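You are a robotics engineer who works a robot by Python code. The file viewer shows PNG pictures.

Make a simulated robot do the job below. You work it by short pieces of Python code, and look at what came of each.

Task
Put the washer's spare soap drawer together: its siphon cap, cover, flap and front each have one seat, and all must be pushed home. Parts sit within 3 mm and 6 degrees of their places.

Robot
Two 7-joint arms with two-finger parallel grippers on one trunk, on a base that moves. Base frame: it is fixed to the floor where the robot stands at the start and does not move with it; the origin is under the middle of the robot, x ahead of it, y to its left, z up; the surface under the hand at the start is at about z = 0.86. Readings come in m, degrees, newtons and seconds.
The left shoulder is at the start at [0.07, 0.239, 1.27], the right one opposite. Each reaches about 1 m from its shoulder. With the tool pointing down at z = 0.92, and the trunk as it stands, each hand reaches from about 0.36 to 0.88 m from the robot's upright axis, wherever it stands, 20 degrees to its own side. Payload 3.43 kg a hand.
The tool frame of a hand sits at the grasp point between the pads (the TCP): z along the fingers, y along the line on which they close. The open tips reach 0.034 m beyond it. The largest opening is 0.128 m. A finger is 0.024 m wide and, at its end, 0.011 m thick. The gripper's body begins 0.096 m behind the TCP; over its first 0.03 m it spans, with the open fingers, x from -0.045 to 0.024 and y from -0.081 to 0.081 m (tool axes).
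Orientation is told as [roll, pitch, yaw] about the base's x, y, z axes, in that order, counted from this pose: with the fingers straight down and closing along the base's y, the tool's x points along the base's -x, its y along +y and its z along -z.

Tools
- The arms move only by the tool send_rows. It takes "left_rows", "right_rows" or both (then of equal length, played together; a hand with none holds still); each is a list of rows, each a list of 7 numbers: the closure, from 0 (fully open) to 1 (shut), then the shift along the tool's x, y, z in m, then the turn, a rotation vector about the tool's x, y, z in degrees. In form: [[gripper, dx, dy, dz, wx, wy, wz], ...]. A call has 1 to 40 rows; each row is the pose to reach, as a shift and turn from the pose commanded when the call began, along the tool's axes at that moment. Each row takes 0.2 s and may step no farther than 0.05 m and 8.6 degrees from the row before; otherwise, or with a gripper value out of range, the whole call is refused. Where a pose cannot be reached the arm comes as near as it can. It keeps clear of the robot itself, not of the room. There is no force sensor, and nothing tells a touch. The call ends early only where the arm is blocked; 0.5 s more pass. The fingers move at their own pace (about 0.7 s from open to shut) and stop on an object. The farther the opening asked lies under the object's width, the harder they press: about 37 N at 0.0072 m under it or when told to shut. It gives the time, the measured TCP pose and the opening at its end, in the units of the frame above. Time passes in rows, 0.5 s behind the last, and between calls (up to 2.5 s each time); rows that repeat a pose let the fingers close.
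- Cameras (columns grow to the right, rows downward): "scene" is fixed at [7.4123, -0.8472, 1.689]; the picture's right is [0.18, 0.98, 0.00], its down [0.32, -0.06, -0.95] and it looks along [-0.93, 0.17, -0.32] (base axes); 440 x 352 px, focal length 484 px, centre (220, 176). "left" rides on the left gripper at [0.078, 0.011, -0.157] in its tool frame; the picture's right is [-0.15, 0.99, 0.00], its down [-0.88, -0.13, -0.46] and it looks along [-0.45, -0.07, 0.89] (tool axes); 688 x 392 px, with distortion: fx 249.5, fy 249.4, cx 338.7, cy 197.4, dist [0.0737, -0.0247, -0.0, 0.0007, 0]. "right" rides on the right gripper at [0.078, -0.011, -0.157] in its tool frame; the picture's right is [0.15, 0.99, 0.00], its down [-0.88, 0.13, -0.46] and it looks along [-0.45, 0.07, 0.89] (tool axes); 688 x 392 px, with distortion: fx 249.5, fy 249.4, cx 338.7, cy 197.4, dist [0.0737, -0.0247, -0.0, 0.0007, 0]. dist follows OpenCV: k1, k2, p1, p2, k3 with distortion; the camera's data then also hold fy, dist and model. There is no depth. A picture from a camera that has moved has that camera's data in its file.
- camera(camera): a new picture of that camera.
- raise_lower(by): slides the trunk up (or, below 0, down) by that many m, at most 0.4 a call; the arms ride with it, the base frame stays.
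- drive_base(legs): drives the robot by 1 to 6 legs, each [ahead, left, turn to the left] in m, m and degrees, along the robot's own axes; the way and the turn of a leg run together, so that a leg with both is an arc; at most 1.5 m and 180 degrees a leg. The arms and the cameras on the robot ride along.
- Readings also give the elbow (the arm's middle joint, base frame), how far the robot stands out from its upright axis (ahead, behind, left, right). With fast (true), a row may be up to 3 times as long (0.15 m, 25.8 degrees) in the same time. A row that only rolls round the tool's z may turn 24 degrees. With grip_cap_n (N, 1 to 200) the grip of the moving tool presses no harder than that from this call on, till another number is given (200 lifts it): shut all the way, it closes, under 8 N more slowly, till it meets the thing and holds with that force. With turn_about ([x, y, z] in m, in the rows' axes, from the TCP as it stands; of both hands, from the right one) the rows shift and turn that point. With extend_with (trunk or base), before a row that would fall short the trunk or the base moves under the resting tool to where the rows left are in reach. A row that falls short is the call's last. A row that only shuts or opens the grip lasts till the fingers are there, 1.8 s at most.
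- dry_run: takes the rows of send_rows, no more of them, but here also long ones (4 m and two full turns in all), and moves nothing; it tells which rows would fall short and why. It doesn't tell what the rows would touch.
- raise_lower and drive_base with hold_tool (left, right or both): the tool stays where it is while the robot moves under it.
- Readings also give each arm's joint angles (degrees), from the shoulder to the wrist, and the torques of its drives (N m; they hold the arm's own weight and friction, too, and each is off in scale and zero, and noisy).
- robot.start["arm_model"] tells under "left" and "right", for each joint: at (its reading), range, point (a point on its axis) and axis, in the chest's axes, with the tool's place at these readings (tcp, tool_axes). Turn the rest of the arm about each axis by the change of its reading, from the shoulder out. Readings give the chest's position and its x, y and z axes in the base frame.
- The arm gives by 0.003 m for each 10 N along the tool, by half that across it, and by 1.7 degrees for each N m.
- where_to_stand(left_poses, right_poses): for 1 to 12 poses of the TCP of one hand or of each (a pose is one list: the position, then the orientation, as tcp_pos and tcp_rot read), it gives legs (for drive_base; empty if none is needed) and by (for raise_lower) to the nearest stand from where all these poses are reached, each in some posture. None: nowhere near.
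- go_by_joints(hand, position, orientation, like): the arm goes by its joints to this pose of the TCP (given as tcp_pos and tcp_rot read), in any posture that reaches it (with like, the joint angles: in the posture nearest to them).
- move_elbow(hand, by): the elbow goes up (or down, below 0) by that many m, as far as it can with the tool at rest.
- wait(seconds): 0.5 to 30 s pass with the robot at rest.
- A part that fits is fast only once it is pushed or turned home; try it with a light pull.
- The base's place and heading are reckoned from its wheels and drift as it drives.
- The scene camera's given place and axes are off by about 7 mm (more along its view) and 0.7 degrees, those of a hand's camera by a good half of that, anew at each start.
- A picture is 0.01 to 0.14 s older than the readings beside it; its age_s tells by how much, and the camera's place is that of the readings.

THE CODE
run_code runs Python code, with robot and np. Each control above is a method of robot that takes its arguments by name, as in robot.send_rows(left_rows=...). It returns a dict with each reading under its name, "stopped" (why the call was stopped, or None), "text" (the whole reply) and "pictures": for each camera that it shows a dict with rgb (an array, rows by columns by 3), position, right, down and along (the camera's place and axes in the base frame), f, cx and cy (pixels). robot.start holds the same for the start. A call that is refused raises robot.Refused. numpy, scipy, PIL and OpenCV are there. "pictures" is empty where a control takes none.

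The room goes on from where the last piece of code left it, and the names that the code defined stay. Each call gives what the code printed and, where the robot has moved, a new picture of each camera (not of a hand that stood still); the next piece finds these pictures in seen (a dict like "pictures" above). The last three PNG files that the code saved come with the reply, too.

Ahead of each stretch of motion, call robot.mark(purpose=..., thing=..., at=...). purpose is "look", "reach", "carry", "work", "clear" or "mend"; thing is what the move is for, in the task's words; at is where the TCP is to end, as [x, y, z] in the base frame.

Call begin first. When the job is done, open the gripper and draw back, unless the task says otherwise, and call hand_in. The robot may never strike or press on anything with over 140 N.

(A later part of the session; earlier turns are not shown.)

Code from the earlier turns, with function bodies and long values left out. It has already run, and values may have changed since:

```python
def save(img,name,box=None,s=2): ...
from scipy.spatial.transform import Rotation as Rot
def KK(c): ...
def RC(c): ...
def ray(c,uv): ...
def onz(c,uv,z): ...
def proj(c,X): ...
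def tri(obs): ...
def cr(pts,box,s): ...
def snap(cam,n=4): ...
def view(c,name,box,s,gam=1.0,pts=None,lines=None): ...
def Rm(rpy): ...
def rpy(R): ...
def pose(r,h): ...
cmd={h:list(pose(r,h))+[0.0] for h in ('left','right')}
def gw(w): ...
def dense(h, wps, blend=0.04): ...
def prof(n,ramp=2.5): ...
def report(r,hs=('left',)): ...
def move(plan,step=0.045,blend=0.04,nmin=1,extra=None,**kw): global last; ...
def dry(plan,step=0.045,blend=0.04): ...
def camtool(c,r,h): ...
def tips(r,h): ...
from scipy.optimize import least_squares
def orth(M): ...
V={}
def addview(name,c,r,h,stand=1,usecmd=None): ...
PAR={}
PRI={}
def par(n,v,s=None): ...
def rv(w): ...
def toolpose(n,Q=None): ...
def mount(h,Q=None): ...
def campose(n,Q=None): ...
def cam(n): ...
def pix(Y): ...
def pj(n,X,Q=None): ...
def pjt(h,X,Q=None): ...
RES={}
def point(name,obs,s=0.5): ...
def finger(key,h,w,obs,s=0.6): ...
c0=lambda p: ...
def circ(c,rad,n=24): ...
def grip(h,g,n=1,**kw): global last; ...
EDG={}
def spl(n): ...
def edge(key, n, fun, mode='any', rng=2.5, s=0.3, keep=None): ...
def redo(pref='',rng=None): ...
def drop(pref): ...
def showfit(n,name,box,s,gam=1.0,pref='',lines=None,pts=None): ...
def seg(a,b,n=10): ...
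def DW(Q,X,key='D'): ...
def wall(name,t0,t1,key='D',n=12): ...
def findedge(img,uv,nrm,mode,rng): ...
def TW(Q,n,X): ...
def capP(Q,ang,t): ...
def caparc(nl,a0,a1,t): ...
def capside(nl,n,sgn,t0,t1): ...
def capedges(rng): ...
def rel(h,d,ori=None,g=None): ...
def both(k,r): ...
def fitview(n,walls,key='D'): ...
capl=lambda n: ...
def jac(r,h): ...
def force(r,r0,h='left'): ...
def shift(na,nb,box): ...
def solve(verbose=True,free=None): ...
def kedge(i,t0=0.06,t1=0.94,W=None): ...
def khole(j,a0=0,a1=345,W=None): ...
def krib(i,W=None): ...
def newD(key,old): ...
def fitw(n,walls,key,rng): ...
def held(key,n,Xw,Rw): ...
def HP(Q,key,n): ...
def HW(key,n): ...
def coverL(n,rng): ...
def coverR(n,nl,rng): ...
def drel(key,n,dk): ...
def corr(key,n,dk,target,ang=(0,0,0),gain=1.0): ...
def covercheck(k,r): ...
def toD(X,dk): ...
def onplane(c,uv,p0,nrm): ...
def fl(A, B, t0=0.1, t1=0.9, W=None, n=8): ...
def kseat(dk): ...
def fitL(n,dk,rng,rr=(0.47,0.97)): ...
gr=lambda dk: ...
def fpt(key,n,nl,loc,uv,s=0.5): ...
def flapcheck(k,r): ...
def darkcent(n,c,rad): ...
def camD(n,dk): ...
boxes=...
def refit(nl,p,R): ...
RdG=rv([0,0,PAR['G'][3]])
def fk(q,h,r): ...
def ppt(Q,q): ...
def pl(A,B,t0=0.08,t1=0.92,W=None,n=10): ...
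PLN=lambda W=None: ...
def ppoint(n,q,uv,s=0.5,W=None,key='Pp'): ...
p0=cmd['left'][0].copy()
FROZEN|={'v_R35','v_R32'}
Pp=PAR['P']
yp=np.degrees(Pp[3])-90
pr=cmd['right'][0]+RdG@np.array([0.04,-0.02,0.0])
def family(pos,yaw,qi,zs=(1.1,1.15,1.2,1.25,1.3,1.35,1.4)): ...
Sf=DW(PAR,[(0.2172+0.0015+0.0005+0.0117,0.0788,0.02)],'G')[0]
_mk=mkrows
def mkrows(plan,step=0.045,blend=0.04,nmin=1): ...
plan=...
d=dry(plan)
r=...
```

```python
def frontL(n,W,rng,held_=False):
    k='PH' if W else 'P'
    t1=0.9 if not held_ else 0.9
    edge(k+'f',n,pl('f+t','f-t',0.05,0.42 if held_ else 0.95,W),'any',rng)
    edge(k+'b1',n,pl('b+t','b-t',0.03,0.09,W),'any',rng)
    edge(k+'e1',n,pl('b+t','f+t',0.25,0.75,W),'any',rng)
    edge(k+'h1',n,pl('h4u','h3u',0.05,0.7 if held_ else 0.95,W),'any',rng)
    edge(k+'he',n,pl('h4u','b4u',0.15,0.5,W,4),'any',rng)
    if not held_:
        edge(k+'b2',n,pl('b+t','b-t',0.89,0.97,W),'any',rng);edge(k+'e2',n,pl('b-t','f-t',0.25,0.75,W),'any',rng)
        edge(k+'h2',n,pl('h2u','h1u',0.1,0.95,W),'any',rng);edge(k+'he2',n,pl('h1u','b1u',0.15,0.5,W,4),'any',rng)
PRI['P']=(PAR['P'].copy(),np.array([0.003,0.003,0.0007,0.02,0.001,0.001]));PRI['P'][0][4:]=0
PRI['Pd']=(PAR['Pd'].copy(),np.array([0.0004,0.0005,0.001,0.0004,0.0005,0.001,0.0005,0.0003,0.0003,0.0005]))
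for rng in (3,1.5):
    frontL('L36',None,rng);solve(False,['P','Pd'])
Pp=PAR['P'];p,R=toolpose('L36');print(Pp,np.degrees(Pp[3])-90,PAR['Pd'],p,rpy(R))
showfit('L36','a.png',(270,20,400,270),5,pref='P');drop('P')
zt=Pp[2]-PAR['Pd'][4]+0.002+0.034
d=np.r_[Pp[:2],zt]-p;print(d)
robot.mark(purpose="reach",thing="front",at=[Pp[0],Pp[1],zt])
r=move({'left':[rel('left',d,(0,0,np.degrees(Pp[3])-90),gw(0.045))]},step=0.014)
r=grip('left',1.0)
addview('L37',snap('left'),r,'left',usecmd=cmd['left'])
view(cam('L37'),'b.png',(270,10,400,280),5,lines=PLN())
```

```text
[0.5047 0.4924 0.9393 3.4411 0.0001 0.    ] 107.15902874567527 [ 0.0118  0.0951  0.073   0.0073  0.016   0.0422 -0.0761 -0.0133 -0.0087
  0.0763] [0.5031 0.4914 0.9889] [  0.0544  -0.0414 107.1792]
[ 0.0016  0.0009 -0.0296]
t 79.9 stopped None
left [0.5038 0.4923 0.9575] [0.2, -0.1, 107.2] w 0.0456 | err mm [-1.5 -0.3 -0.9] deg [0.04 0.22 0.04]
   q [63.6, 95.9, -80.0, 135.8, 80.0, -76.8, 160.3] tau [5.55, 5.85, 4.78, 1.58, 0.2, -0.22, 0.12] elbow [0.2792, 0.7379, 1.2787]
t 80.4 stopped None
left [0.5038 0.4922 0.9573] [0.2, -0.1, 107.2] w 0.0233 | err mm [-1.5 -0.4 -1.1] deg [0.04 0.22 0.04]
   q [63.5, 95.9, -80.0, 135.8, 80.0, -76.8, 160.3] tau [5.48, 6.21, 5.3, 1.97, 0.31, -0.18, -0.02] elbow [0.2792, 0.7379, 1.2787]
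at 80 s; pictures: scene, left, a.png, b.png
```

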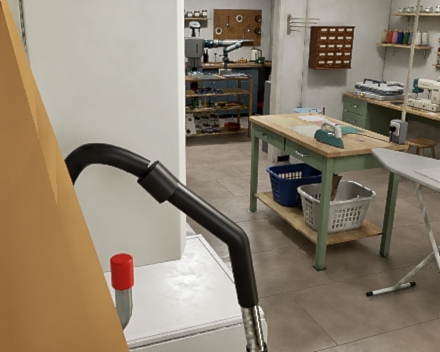

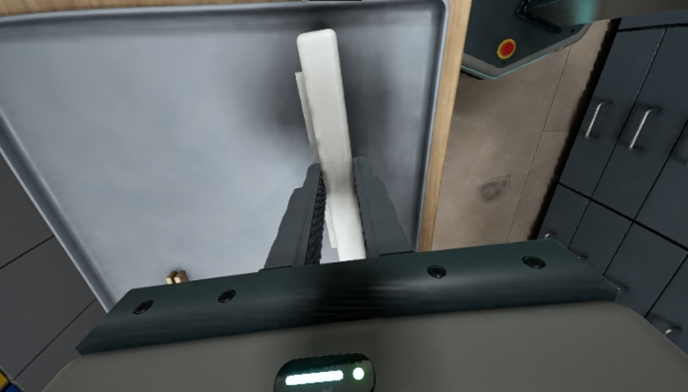

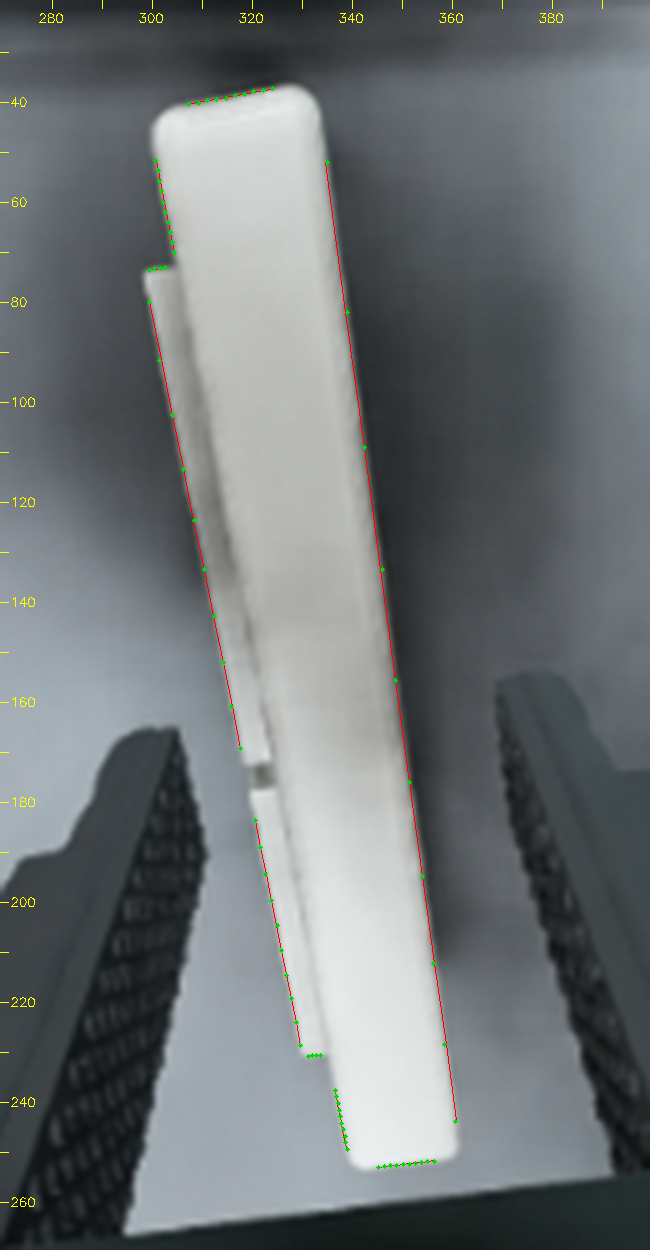

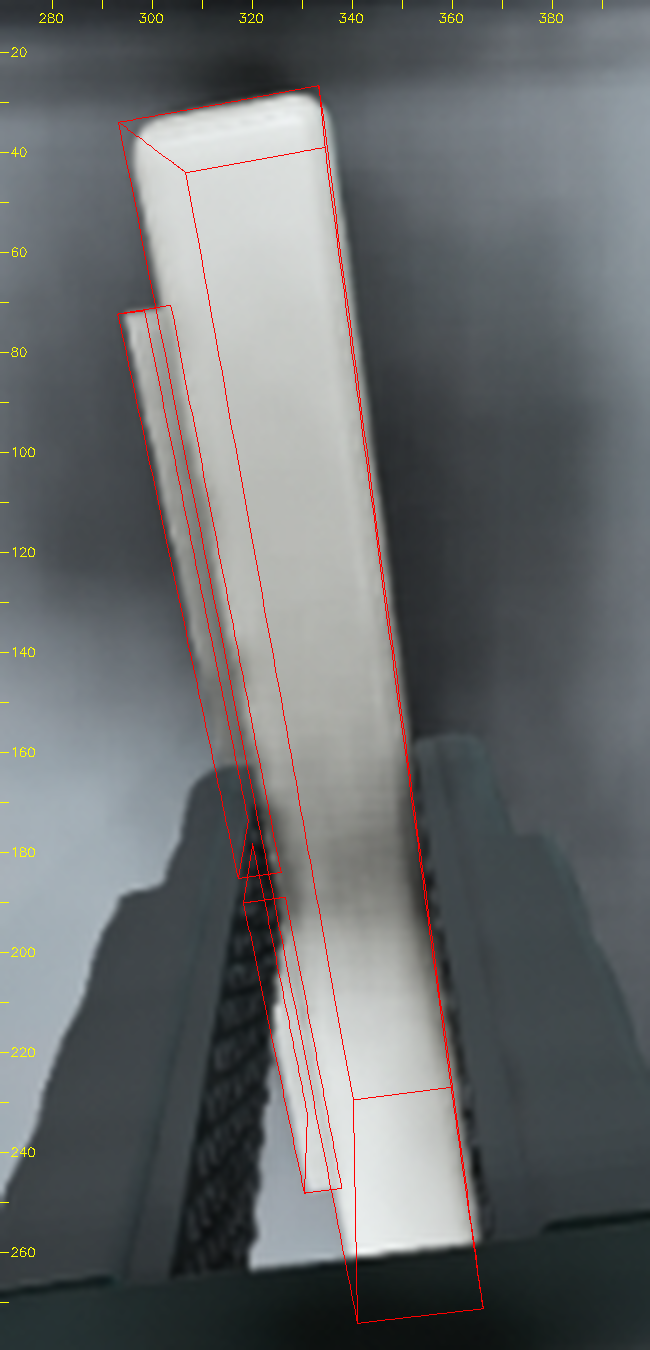

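```python
FROZEN|={'v_L36','v_L37'}
newD('H','G')
RW2=(('far',0.05,0.95),('right',0.2,0.95),('left',0.56,0.95),('div',0.56,0.95))
for rng in (3,1.5):
    fitw('R36',RW2,'H',rng);fitw('R32',RW2,'H',rng);solve(False,['H','v_R36','v_R32'])
print(PAR['H'],PAR['G'])
held('PH','L37',PAR['P'][:3],rv([0,0,PAR['P'][3]]))
for rng in (3,1.5):
    frontL('L37',HW('PH','L37'),rng,True);PRI['PH']=(PRI['PH'][0],np.array([0.002,0.002,0.001,0.003,0.003,0.01]));solve(False,['PH'])
print(PAR['PH'])
L_,W_,b1_,a1_=PAR['Dd'];aP=L_+0.0021+PAR['Pd'][0];bP=W_/2
S=DW(PAR,[(aP+0.005,bP,0)],'H')[0];yd=np.degrees(PAR['H'][3])-90;p0=cmd['left'][0].copy();print(S,yd)
plan={'left':[((p0[0],p0[1],1.03),None,None),((0.68,0.36,1.045),(0,0,20),None),((S[0]-0.008,S[1]+0.07,1.04),(0,0,yd+8),None),((S[0],S[1],1.03),(0,0,yd),None),((S[0],S[1],0.99),None,None)]}
d=dry(plan,blend=0.025)
if 'every row is in reach' in d['text']:
    robot.mark(purpose="carry",thing="front",at=[S[0],S[1],0.99])
    r=move(plan,blend=0.025)
    both('38',r)
    dl=[wall(w,0,1,'H')(PAR) for w in ('near','far','right','left','div','cross')]
    view(cam('L38'),'a.png',(100,10,400,280),4.2,lines=dl+PLN(HW('PH','L38')))
    view(cam('R38'),'b.png',(0,0,280,170),4.5,lines=dl+PLN(HW('PH','L38')))
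```

```text
[ 0.6203 -0.0613  0.9153  0.148  -0.0005 -0.0001] [ 0.62   -0.0617  0.9153  0.1465 -0.0004 -0.0001]
[ 0.0008  0.0001  0.0192 -0.0002  0.0006  0.0013]
[0.8422 0.0513 0.9153] -81.51766776272504
30 rows: every row is in reach
t 87.7 stopped None
left [0.8425 0.0524 0.9905] [0.2, 0.0, -81.4] w 0.0233 | err mm [0.3 1.1 0.5] deg [ 0.03 -0.2   0.12]
   q [81.7, 16.9, -80.0, 63.3, 79.1, -92.8, -24.3] tau [29.25, -1.12, 6.21, 2.87, 0.39, -0.42, 0.12] elbow [0.626, 0.317, 1.2206]
at 88 s; pictures: scene, left, a.png, b.png
```

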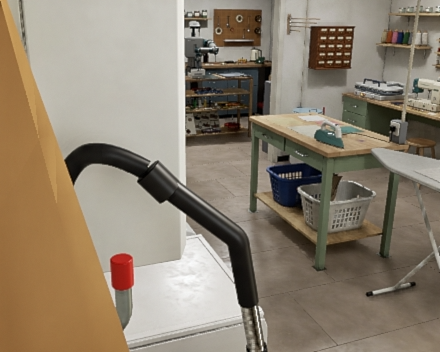

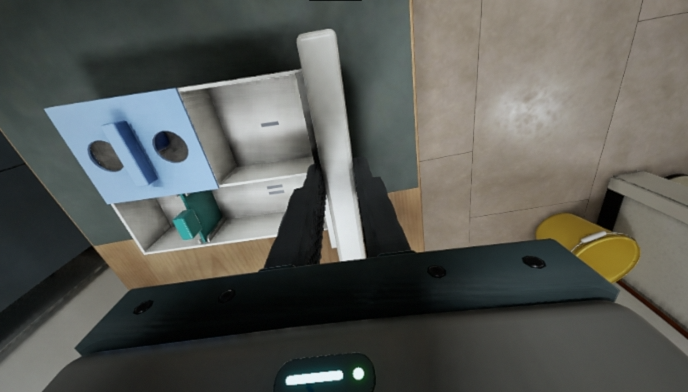

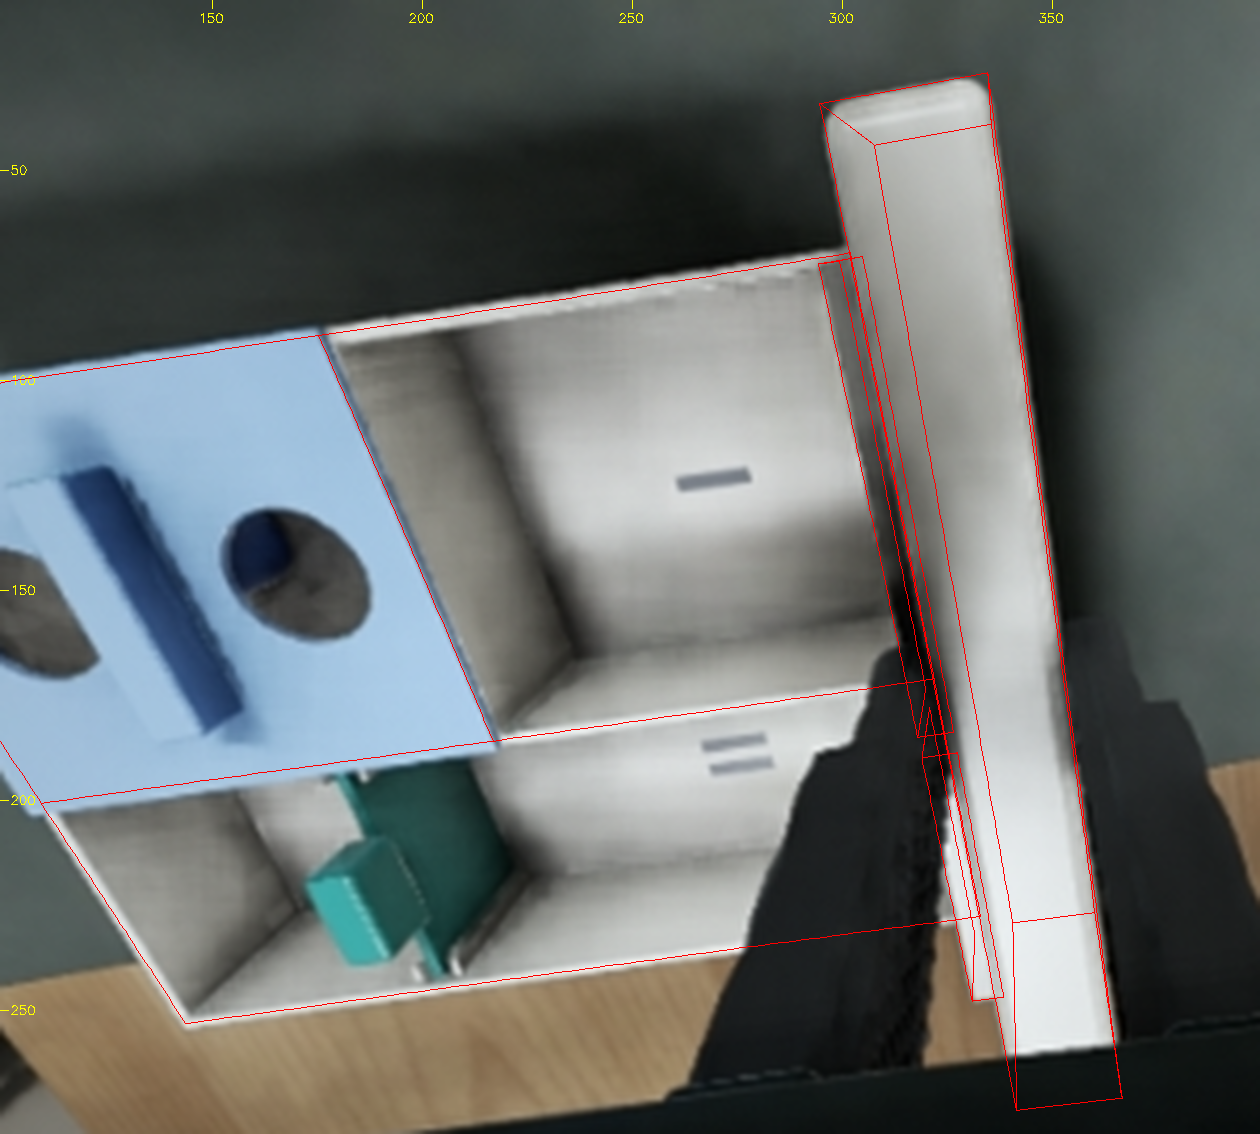

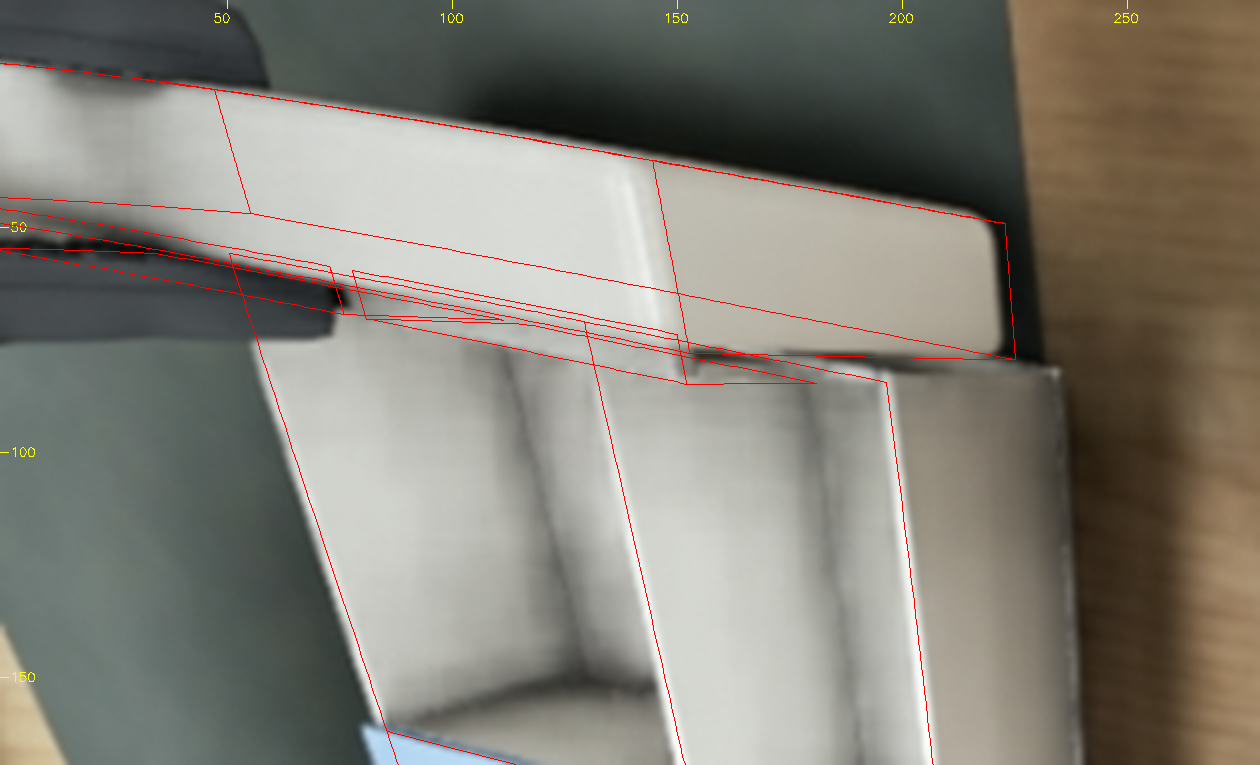

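```python
RW3=(('right',0.2,0.95),('left',0.56,0.85),('div',0.56,0.9))
def drawerLR(nl,nr,dk,rng):
    fitw(nr,RW3,dk,rng)
    for i,t in ((1,(0.05,0.95)),): edge(dk+'k%d'%i,nr,kedge(i,*t,W=kseat(dk)),'any',rng)
    for j in (0,1): edge(dk+'kh%d'%j,nl,khole(j,W=kseat(dk)),'any',rng) if j==1 else None
    edge(dk+'kh1',nr,khole(1,W=kseat(dk)),'any',rng)
    fitw(nl,(('left',0.55,0.85),('div',0.55,0.88),('right',0.03,0.72),('near',0.04,0.36)),dk,rng)
    for i in (0,1): edge(dk+'k%d'%i,nl,kedge(i,W=kseat(dk)),'any',rng)
PRI['v_R38']=(np.zeros(6),np.r_[[0.001]*3,[np.radians(0.12)]*3])
for rng in (3,1.5):
    drawerLR('L38','R38','H',rng);frontL('L38',HW('PH','L38'),rng,True);solve(False,['v_L38','v_R38','PH'])
x,a,_=drel('PH','L38','H');print(x,a,'target',aP,bP,PAR['PH'])
print({k_:round(float(np.sqrt(np.mean(np.ravel(f(PAR))**2))),2) for k_,f in RES.items() if k_.endswith('38')})
view(cam('R38'),'a.png',(135,55,245,100),12)
view(cam('R38'),'b.png',(135,55,245,100),12,lines=[wall(w,0,1,'H')(PAR) for w in ('far','right')]+PLN(HW('PH','L38')))
view(cam('L38'),'c.png',(275,55,325,105),16)
```

```text
[0.2356 0.0799 0.0557] [ 0.1995 -0.0514  0.1104] target 0.23109848592297108 0.07857409167466638 [ 0.0008  0.0003  0.0193 -0.0012  0.002  -0.001 ]
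{'Hright@R38': 0.14, 'Hleft@R38': 0.27, 'Hdiv@R38': 0.16, 'Hk1@R38': 0.36, 'Hkh1@L38': 0.44, 'Hkh1@R38': 0.39, 'Hleft@L38': 0.54, 'Hdiv@L38': 0.27, 'Hright@L38': 0.22, 'Hnear@L38': 0.1, 'Hk0@L38': 0.22, 'Hk1@L38': 0.43, 'PHf@L38': 0.47, 'PHb1@L38': 0.58, 'PHe1@L38': 0.3, 'PHh1@L38': 0.55, 'PHhe@L38': 0.65}
at 88 s; pictures: a.png, b.png, c.png
```

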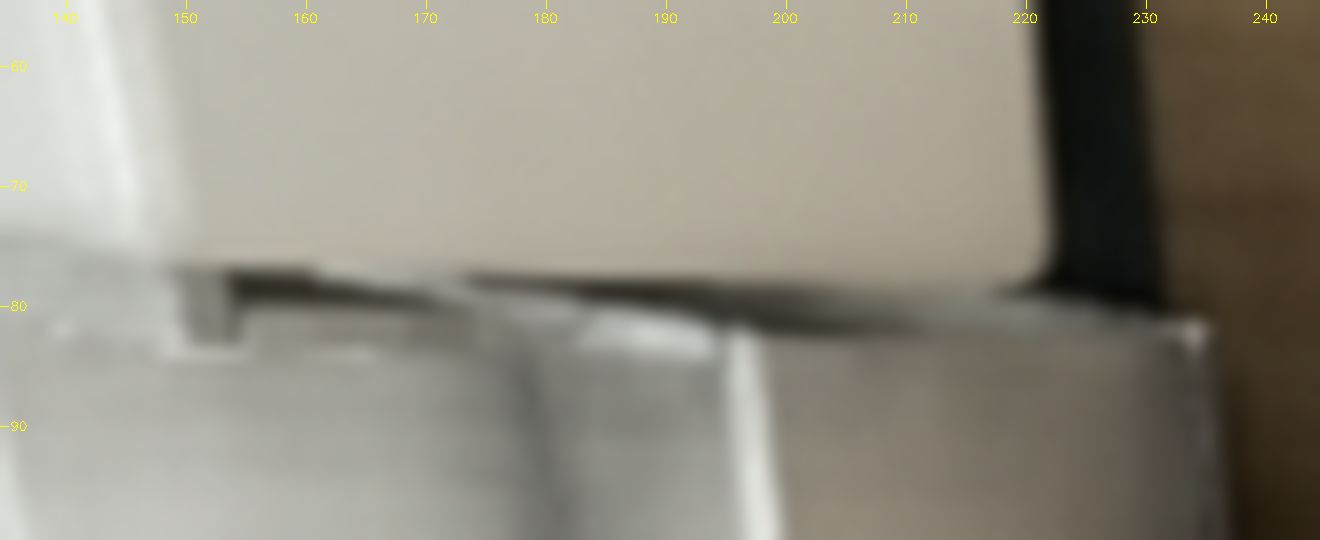

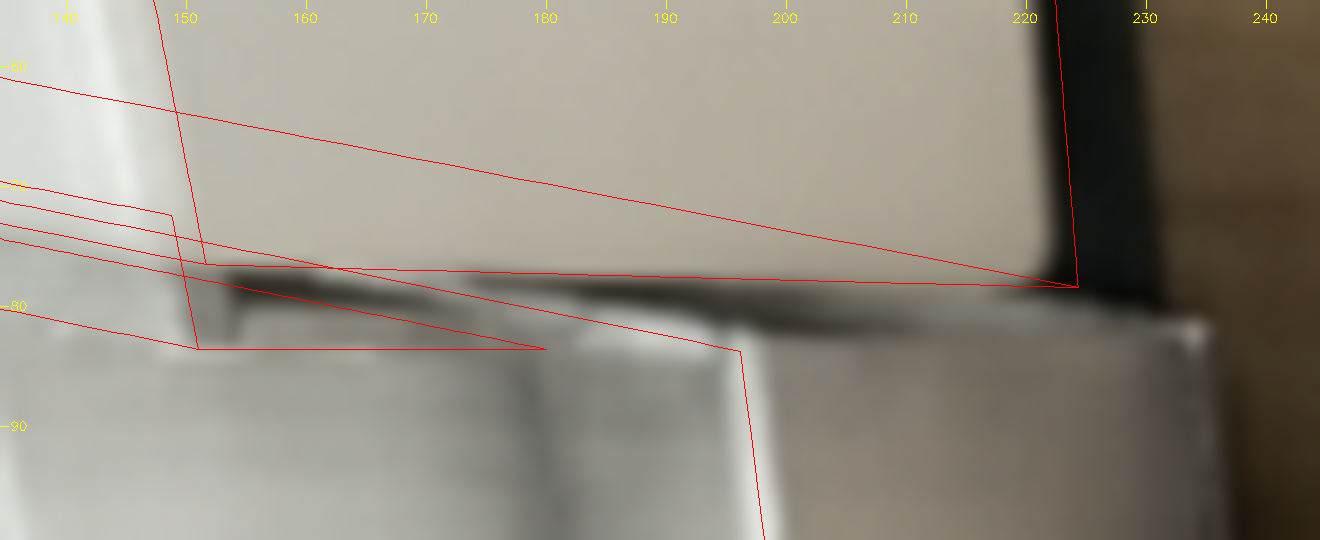

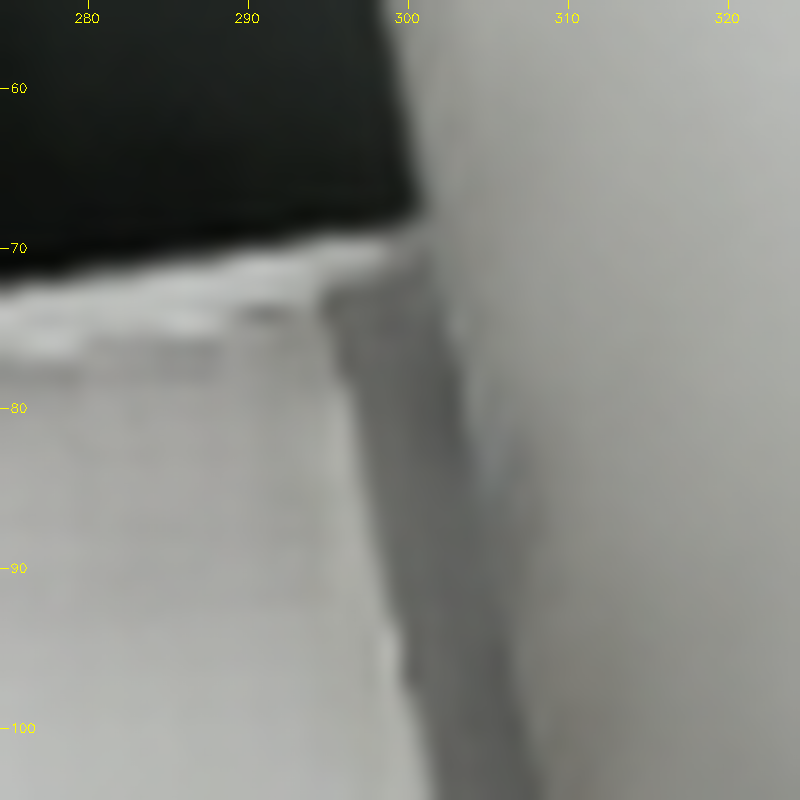

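```python
ppoint('R38','h1u',(149.7,83.6),0.5,HW('PH','L38'),'PHp');ppoint('L38','h1u',(331.2,247.3),0.7,HW('PH','L38'),'PHp')
PRI['PH']=(PRI['PH'][0],np.array([0.002,0.002,0.001,0.003,0.01,0.01]))
solve(False,['v_L38','v_R38','PH']);x,a,_=drel('PH','L38','H');print(x,a,PAR['PH'],RES['PHph1u@R38'](PAR))
aP=0.2314;bP=0.0788
w=corr('PH','L38','H',[aP+0.0002,bP,0.0447],gain=0.6);print(w[0]-cmd['left'][0])
robot.mark(purpose="carry",thing="front",at=list(w[0]))
r=move({'left':[w]},step=0.004);r39=r
def frontcheck(k,r,loaded=False,pref=None):
    nl,nr='L'+k,'R'+k
    addview(nl,snap('left'),r,'left',usecmd=None if loaded else cmd['left']);addview(nr,snap('right'),r,'right',usecmd=cmd['right'])
    for n in (nl,nr): PRI['v_'+n]=(np.zeros(6),np.r_[[0.002]*3,[np.radians(0.25)]*3])
    for rng in (4,2,1.5):
        drawerLR(nl,nr,'H',rng);solve(False,['v_'+nl,'v_'+nr])
    x,a,_=drel('PH',nl,'H');print('front in drawer',x*1000,a,'target',aP,bP)
    print('in hand',shift('L38',nl,(290,20,345,55)),shift('L38',nl,(335,235,368,258)))
    print({k_:round(float(np.sqrt(np.mean(np.ravel(f(PAR))**2))),2) for k_,f in RES.items() if k_.endswith(k)})
    view(cam(nr),'a.png',(135,55,255,105),11)
    view(cam(nr),'b.png',(135,55,255,105),11,lines=[wall(w,0,1,'H')(PAR) for w in ('far','right')]+PLN(HW('PH',nl)))
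    view(cam(nl),'c.png',(240,20,380,265),5)
    for k_ in [k_ for k_ in RES if k_.endswith('@'+nl) or k_.endswith('@'+nr)]: RES.pop(k_);EDG.pop(k_,None)
    FROZEN.update(['v_'+nl,'v_'+nr])
frontcheck('39',r)
```

```text
[0.2356 0.08   0.0563] [ 0.289  -0.1159  0.0779] [ 0.0008  0.0003  0.019  -0.0017  0.0038 -0.0002] [ 1.133  -0.1938]
[-0.0038 -0.0017 -0.0116]
t 89.1 stopped None
left [0.838  0.0493 0.9794] [0.2, 0.0, -81.4] w 0.0233 | err mm [-0.4 -0.3  1. ] deg [ 0.21 -0.24  0.16]
   q [80.7, 16.9, -80.1, 63.9, 78.5, -92.2, -23.7] tau [28.77, -1.62, 5.83, 2.03, 0.18, -0.22, 0.02] elbow [0.6239, 0.3162, 1.214]
front in drawer [230.9802  78.421   46.134 ] [ 0.2481 -0.3117  0.1312] target 0.2314 0.0788
in hand (array([ 0.04, -0.02]), 0.998) (array([-0.06, -0.32]), 0.999)
{'Hright@R39': 0.11, 'Hleft@R39': 0.21, 'Hdiv@R39': 0.1, 'Hk1@R39': 0.39, 'Hkh1@L39': 0.5, 'Hkh1@R39': 0.39, 'Hleft@L39': 0.38, 'Hdiv@L39': 0.25, 'Hright@L39': 0.19, 'Hnear@L39': 0.09, 'Hk0@L39': 0.2, 'Hk1@L39': 0.49}
at 89 s; pictures: scene, left, a.png, b.png, c.png
```

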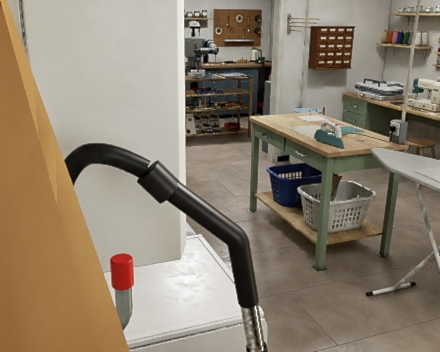

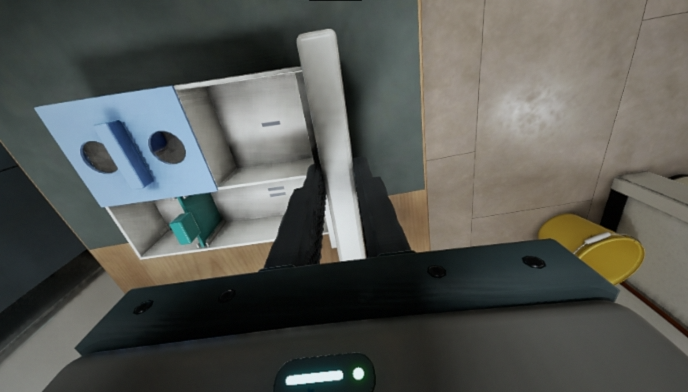

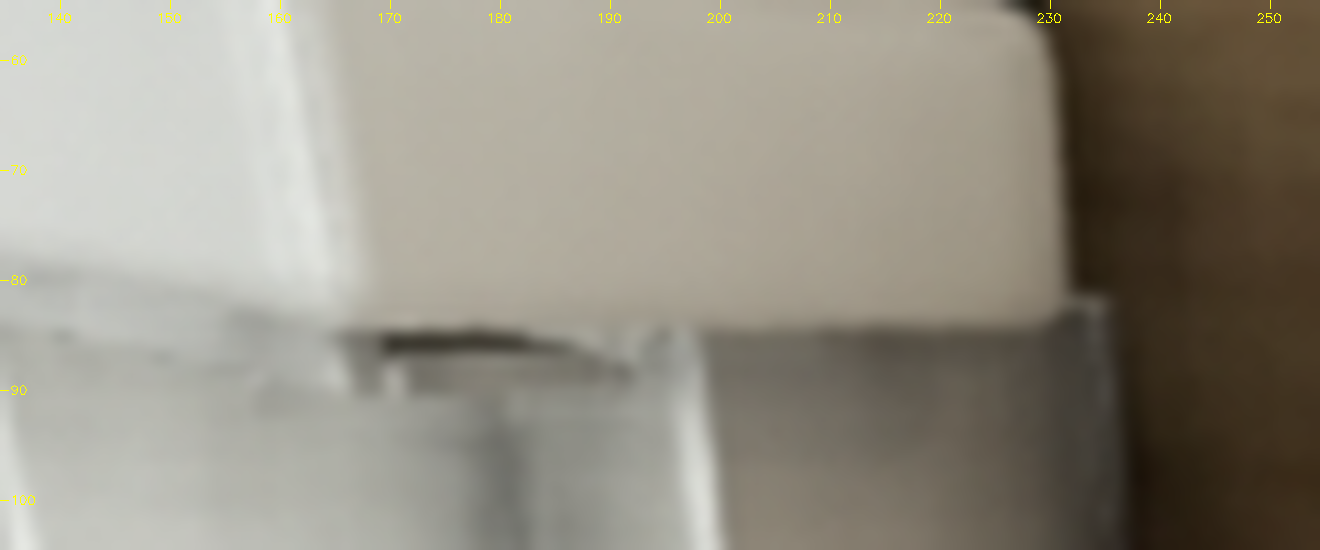

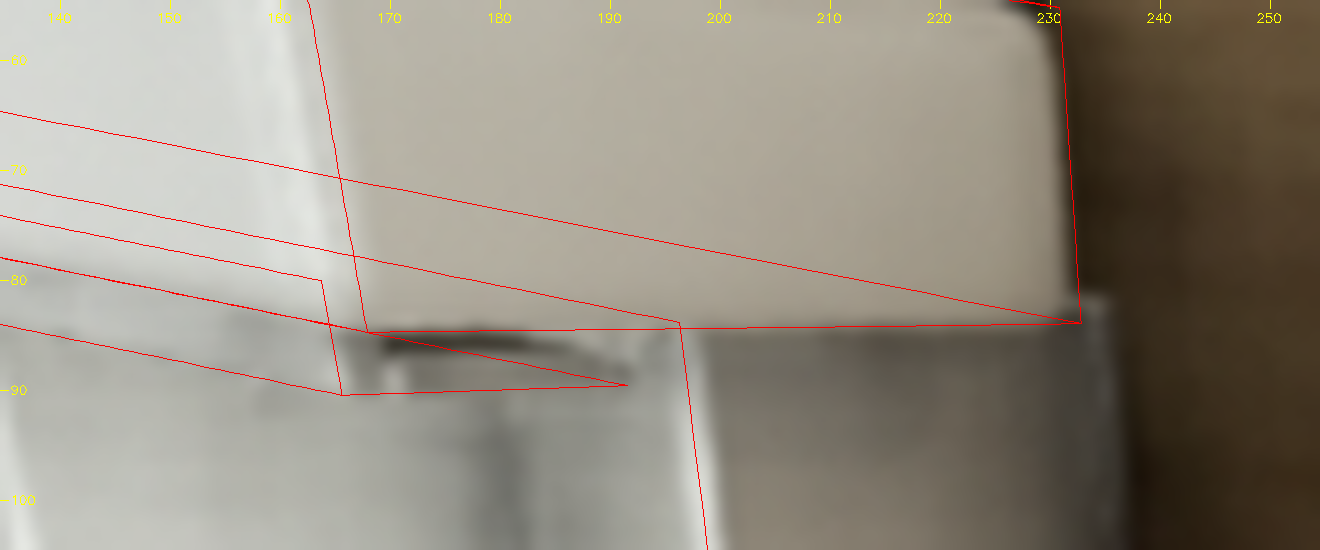

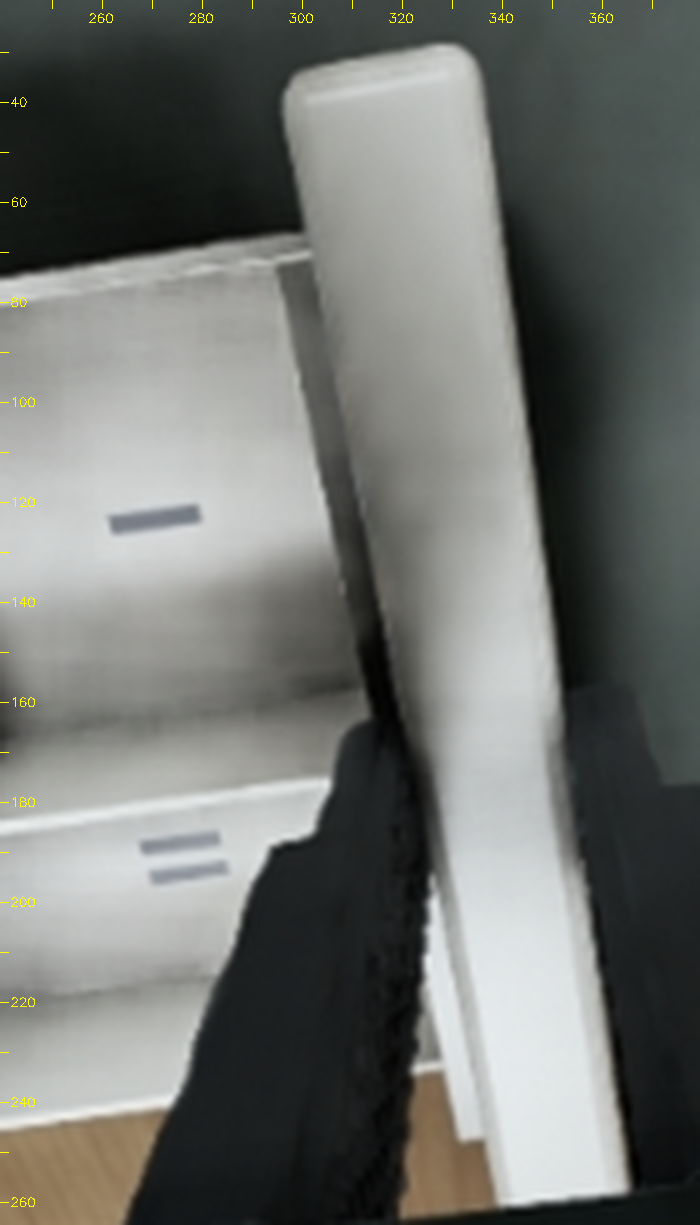

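```python
w=corr('PH','L39','H',[0.2311,0.0786,0.029],gain=0.5);print(w[0]-cmd['left'][0])
robot.mark(purpose="work",thing="front",at=list(w[0]))
r=move({'left':[w]},step=0.004);print('force',force(r,r39))
frontcheck('40',r,True)
```

```text
[ 0.0001  0.0002 -0.0171]
t 90.8 stopped None
left [0.8383 0.0486 0.9623] [0.1, -0.4, -81.5] w 0.0233 | err mm [-0.3 -1.2  1. ] deg [-0.05 -0.34  0.13]
   q [79.3, 16.9, -80.1, 63.5, 77.8, -90.8, -24.1] tau [28.32, -1.31, 5.85, 2.9, 0.37, -0.35, 0.0] elbow [0.6227, 0.3185, 1.2013]
force [ 1.1725 -0.0316 -0.1645]
front in drawer [230.9427  78.2022  28.7822] [-0.2079 -0.0865  0.1422] target 0.2314 0.0788
in hand (array([-0.,  0.]), 0.998) (array([-0.09, -0.49]), 0.999)
{'Hright@R40': 0.14, 'Hleft@R40': 0.19, 'Hdiv@R40': 0.06, 'Hk1@R40': 0.38, 'Hkh1@L40': 0.33, 'Hkh1@R40': 0.36, 'Hleft@L40': 0.28, 'Hdiv@L40': 1.46, 'Hright@L40': 0.17, 'Hnear@L40': 0.08, 'Hk0@L40': 0.18, 'Hk1@L40': 0.47}
at 91 s; pictures: scene, left, a.png, b.png, c.png
```

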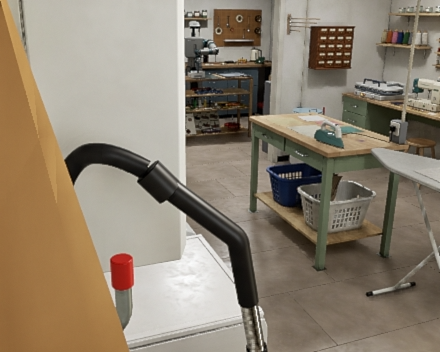

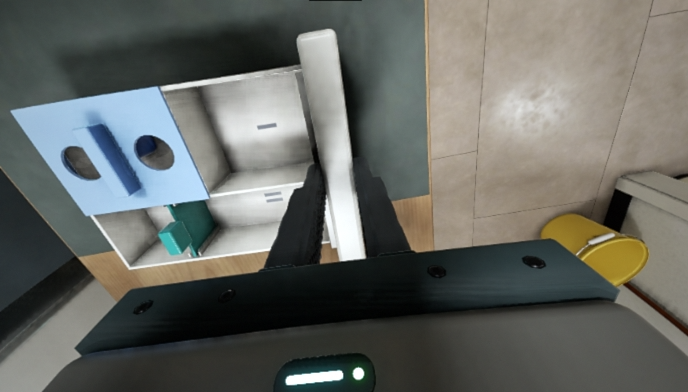

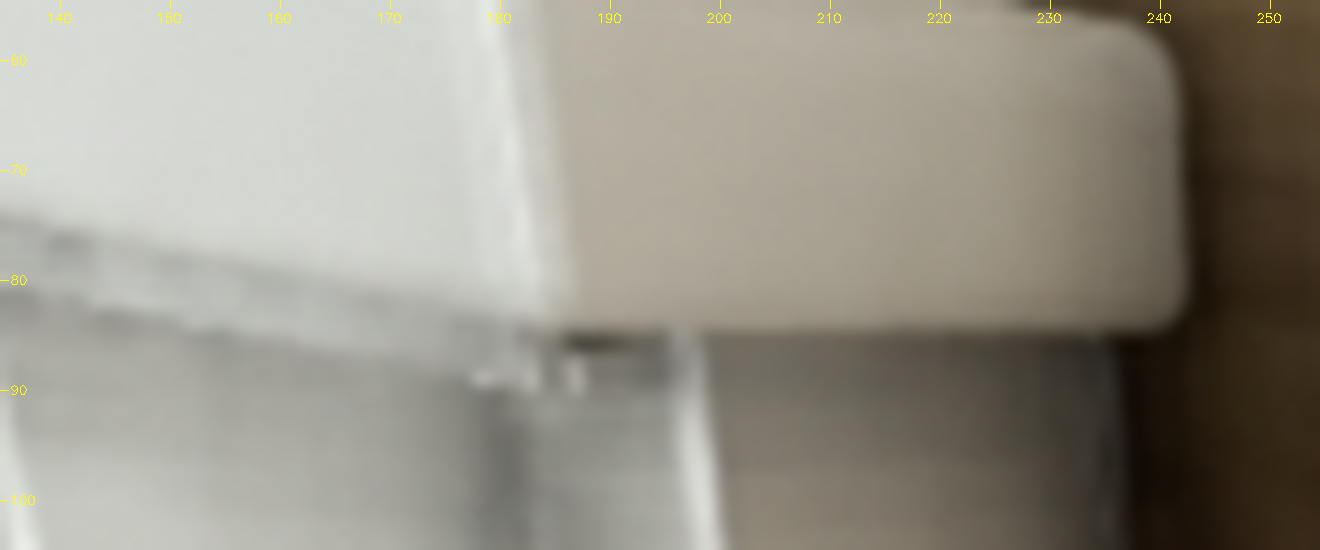

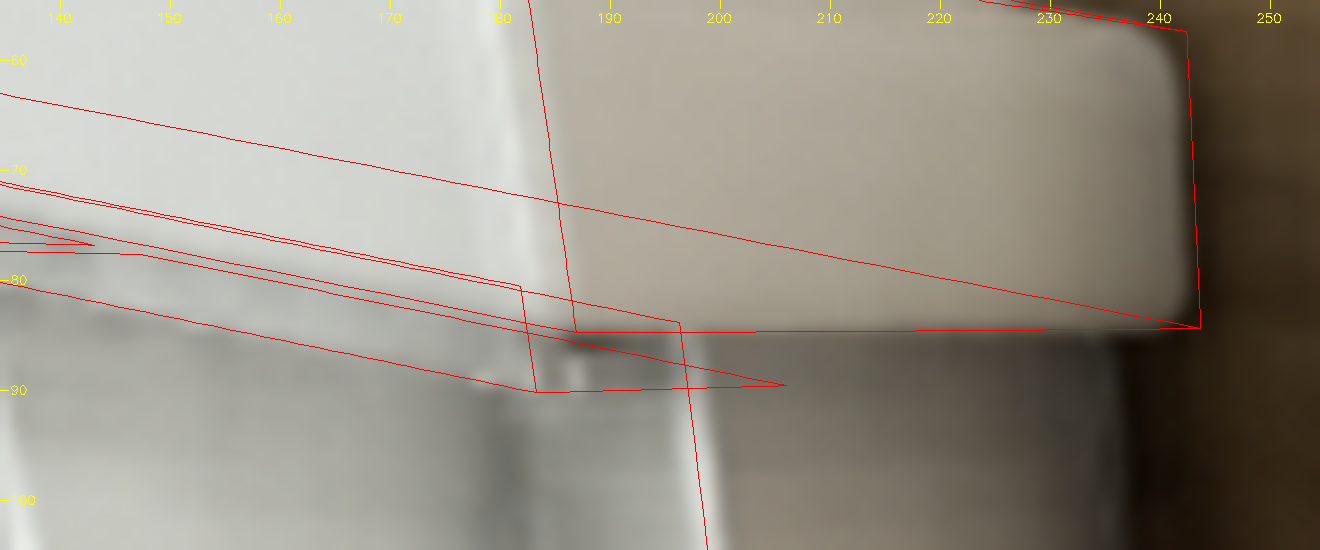

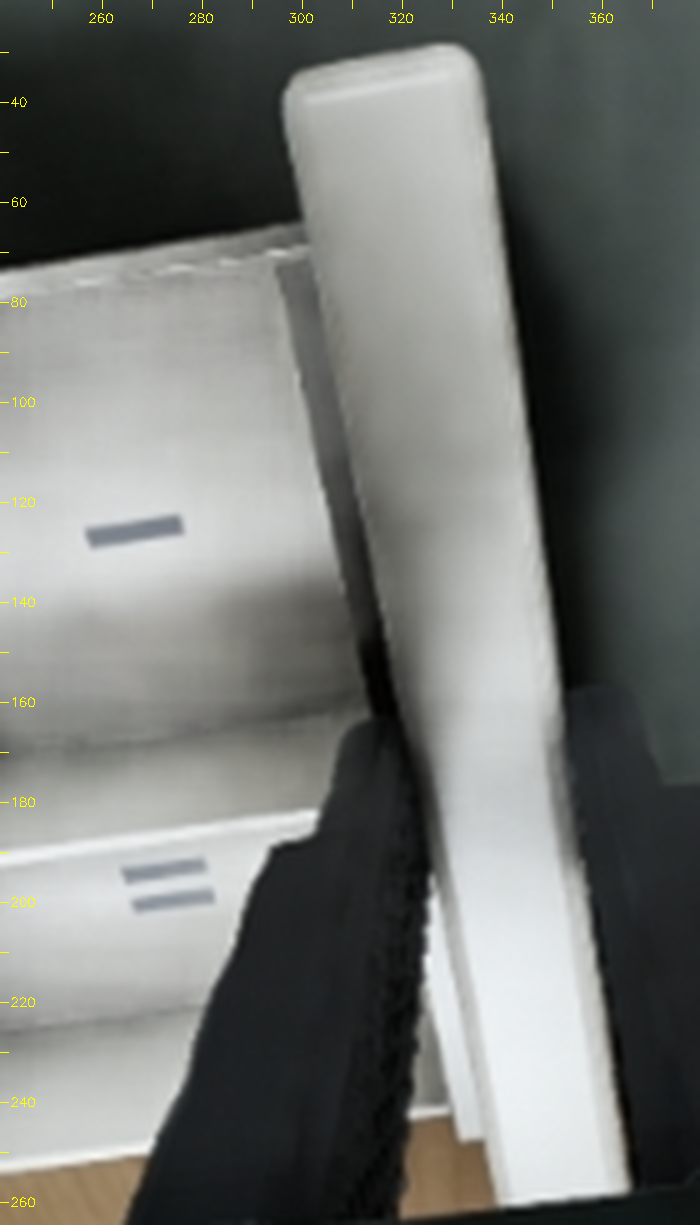

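```python
p0=cmd['left'][0].copy()
robot.mark(purpose="work",thing="front",at=[p0[0],p0[1],p0[2]-0.0095])
r=move({'left':[rel('left',(0,0.0002,-0.0095-0.012))]},step=0.005);print('force',force(r,r39))
frontcheck('41',r,True)
```

```text
t 92.4 stopped None
left [0.8383 0.0494 0.9551] [-0.2, 0.0, -81.5] w 0.0233 | err mm [-0.3 -0.6 15.3] deg [0.3  0.02 0.13]
   q [78.7, 16.0, -80.2, 61.1, 77.4, -90.5, -25.5] tau [12.11, -1.98, 0.29, 1.09, 0.28, 0.82, 0.0] elbow [0.6236, 0.3084, 1.1947]
force [-2.0534  3.7134 24.6456]
front in drawer [231.2749  78.4758  21.2639] [ 0.2431 -0.14    0.0501] target 0.2314 0.0788
in hand (array([-0.15,  0.02]), 0.998) (array([-0.08, -0.54]), 0.998)
{'Hright@R41': 0.19, 'Hleft@R41': 0.26, 'Hdiv@R41': 0.15, 'Hk1@R41': 0.39, 'Hkh1@L41': 0.45, 'Hkh1@R41': 0.31, 'Hleft@L41': 1.01, 'Hdiv@L41': 1.2, 'Hright@L41': 0.14, 'Hnear@L41': 0.08, 'Hk0@L41': 0.15, 'Hk1@L41': 0.48}
at 92 s; pictures: scene, left, a.png, b.png, c.png
```

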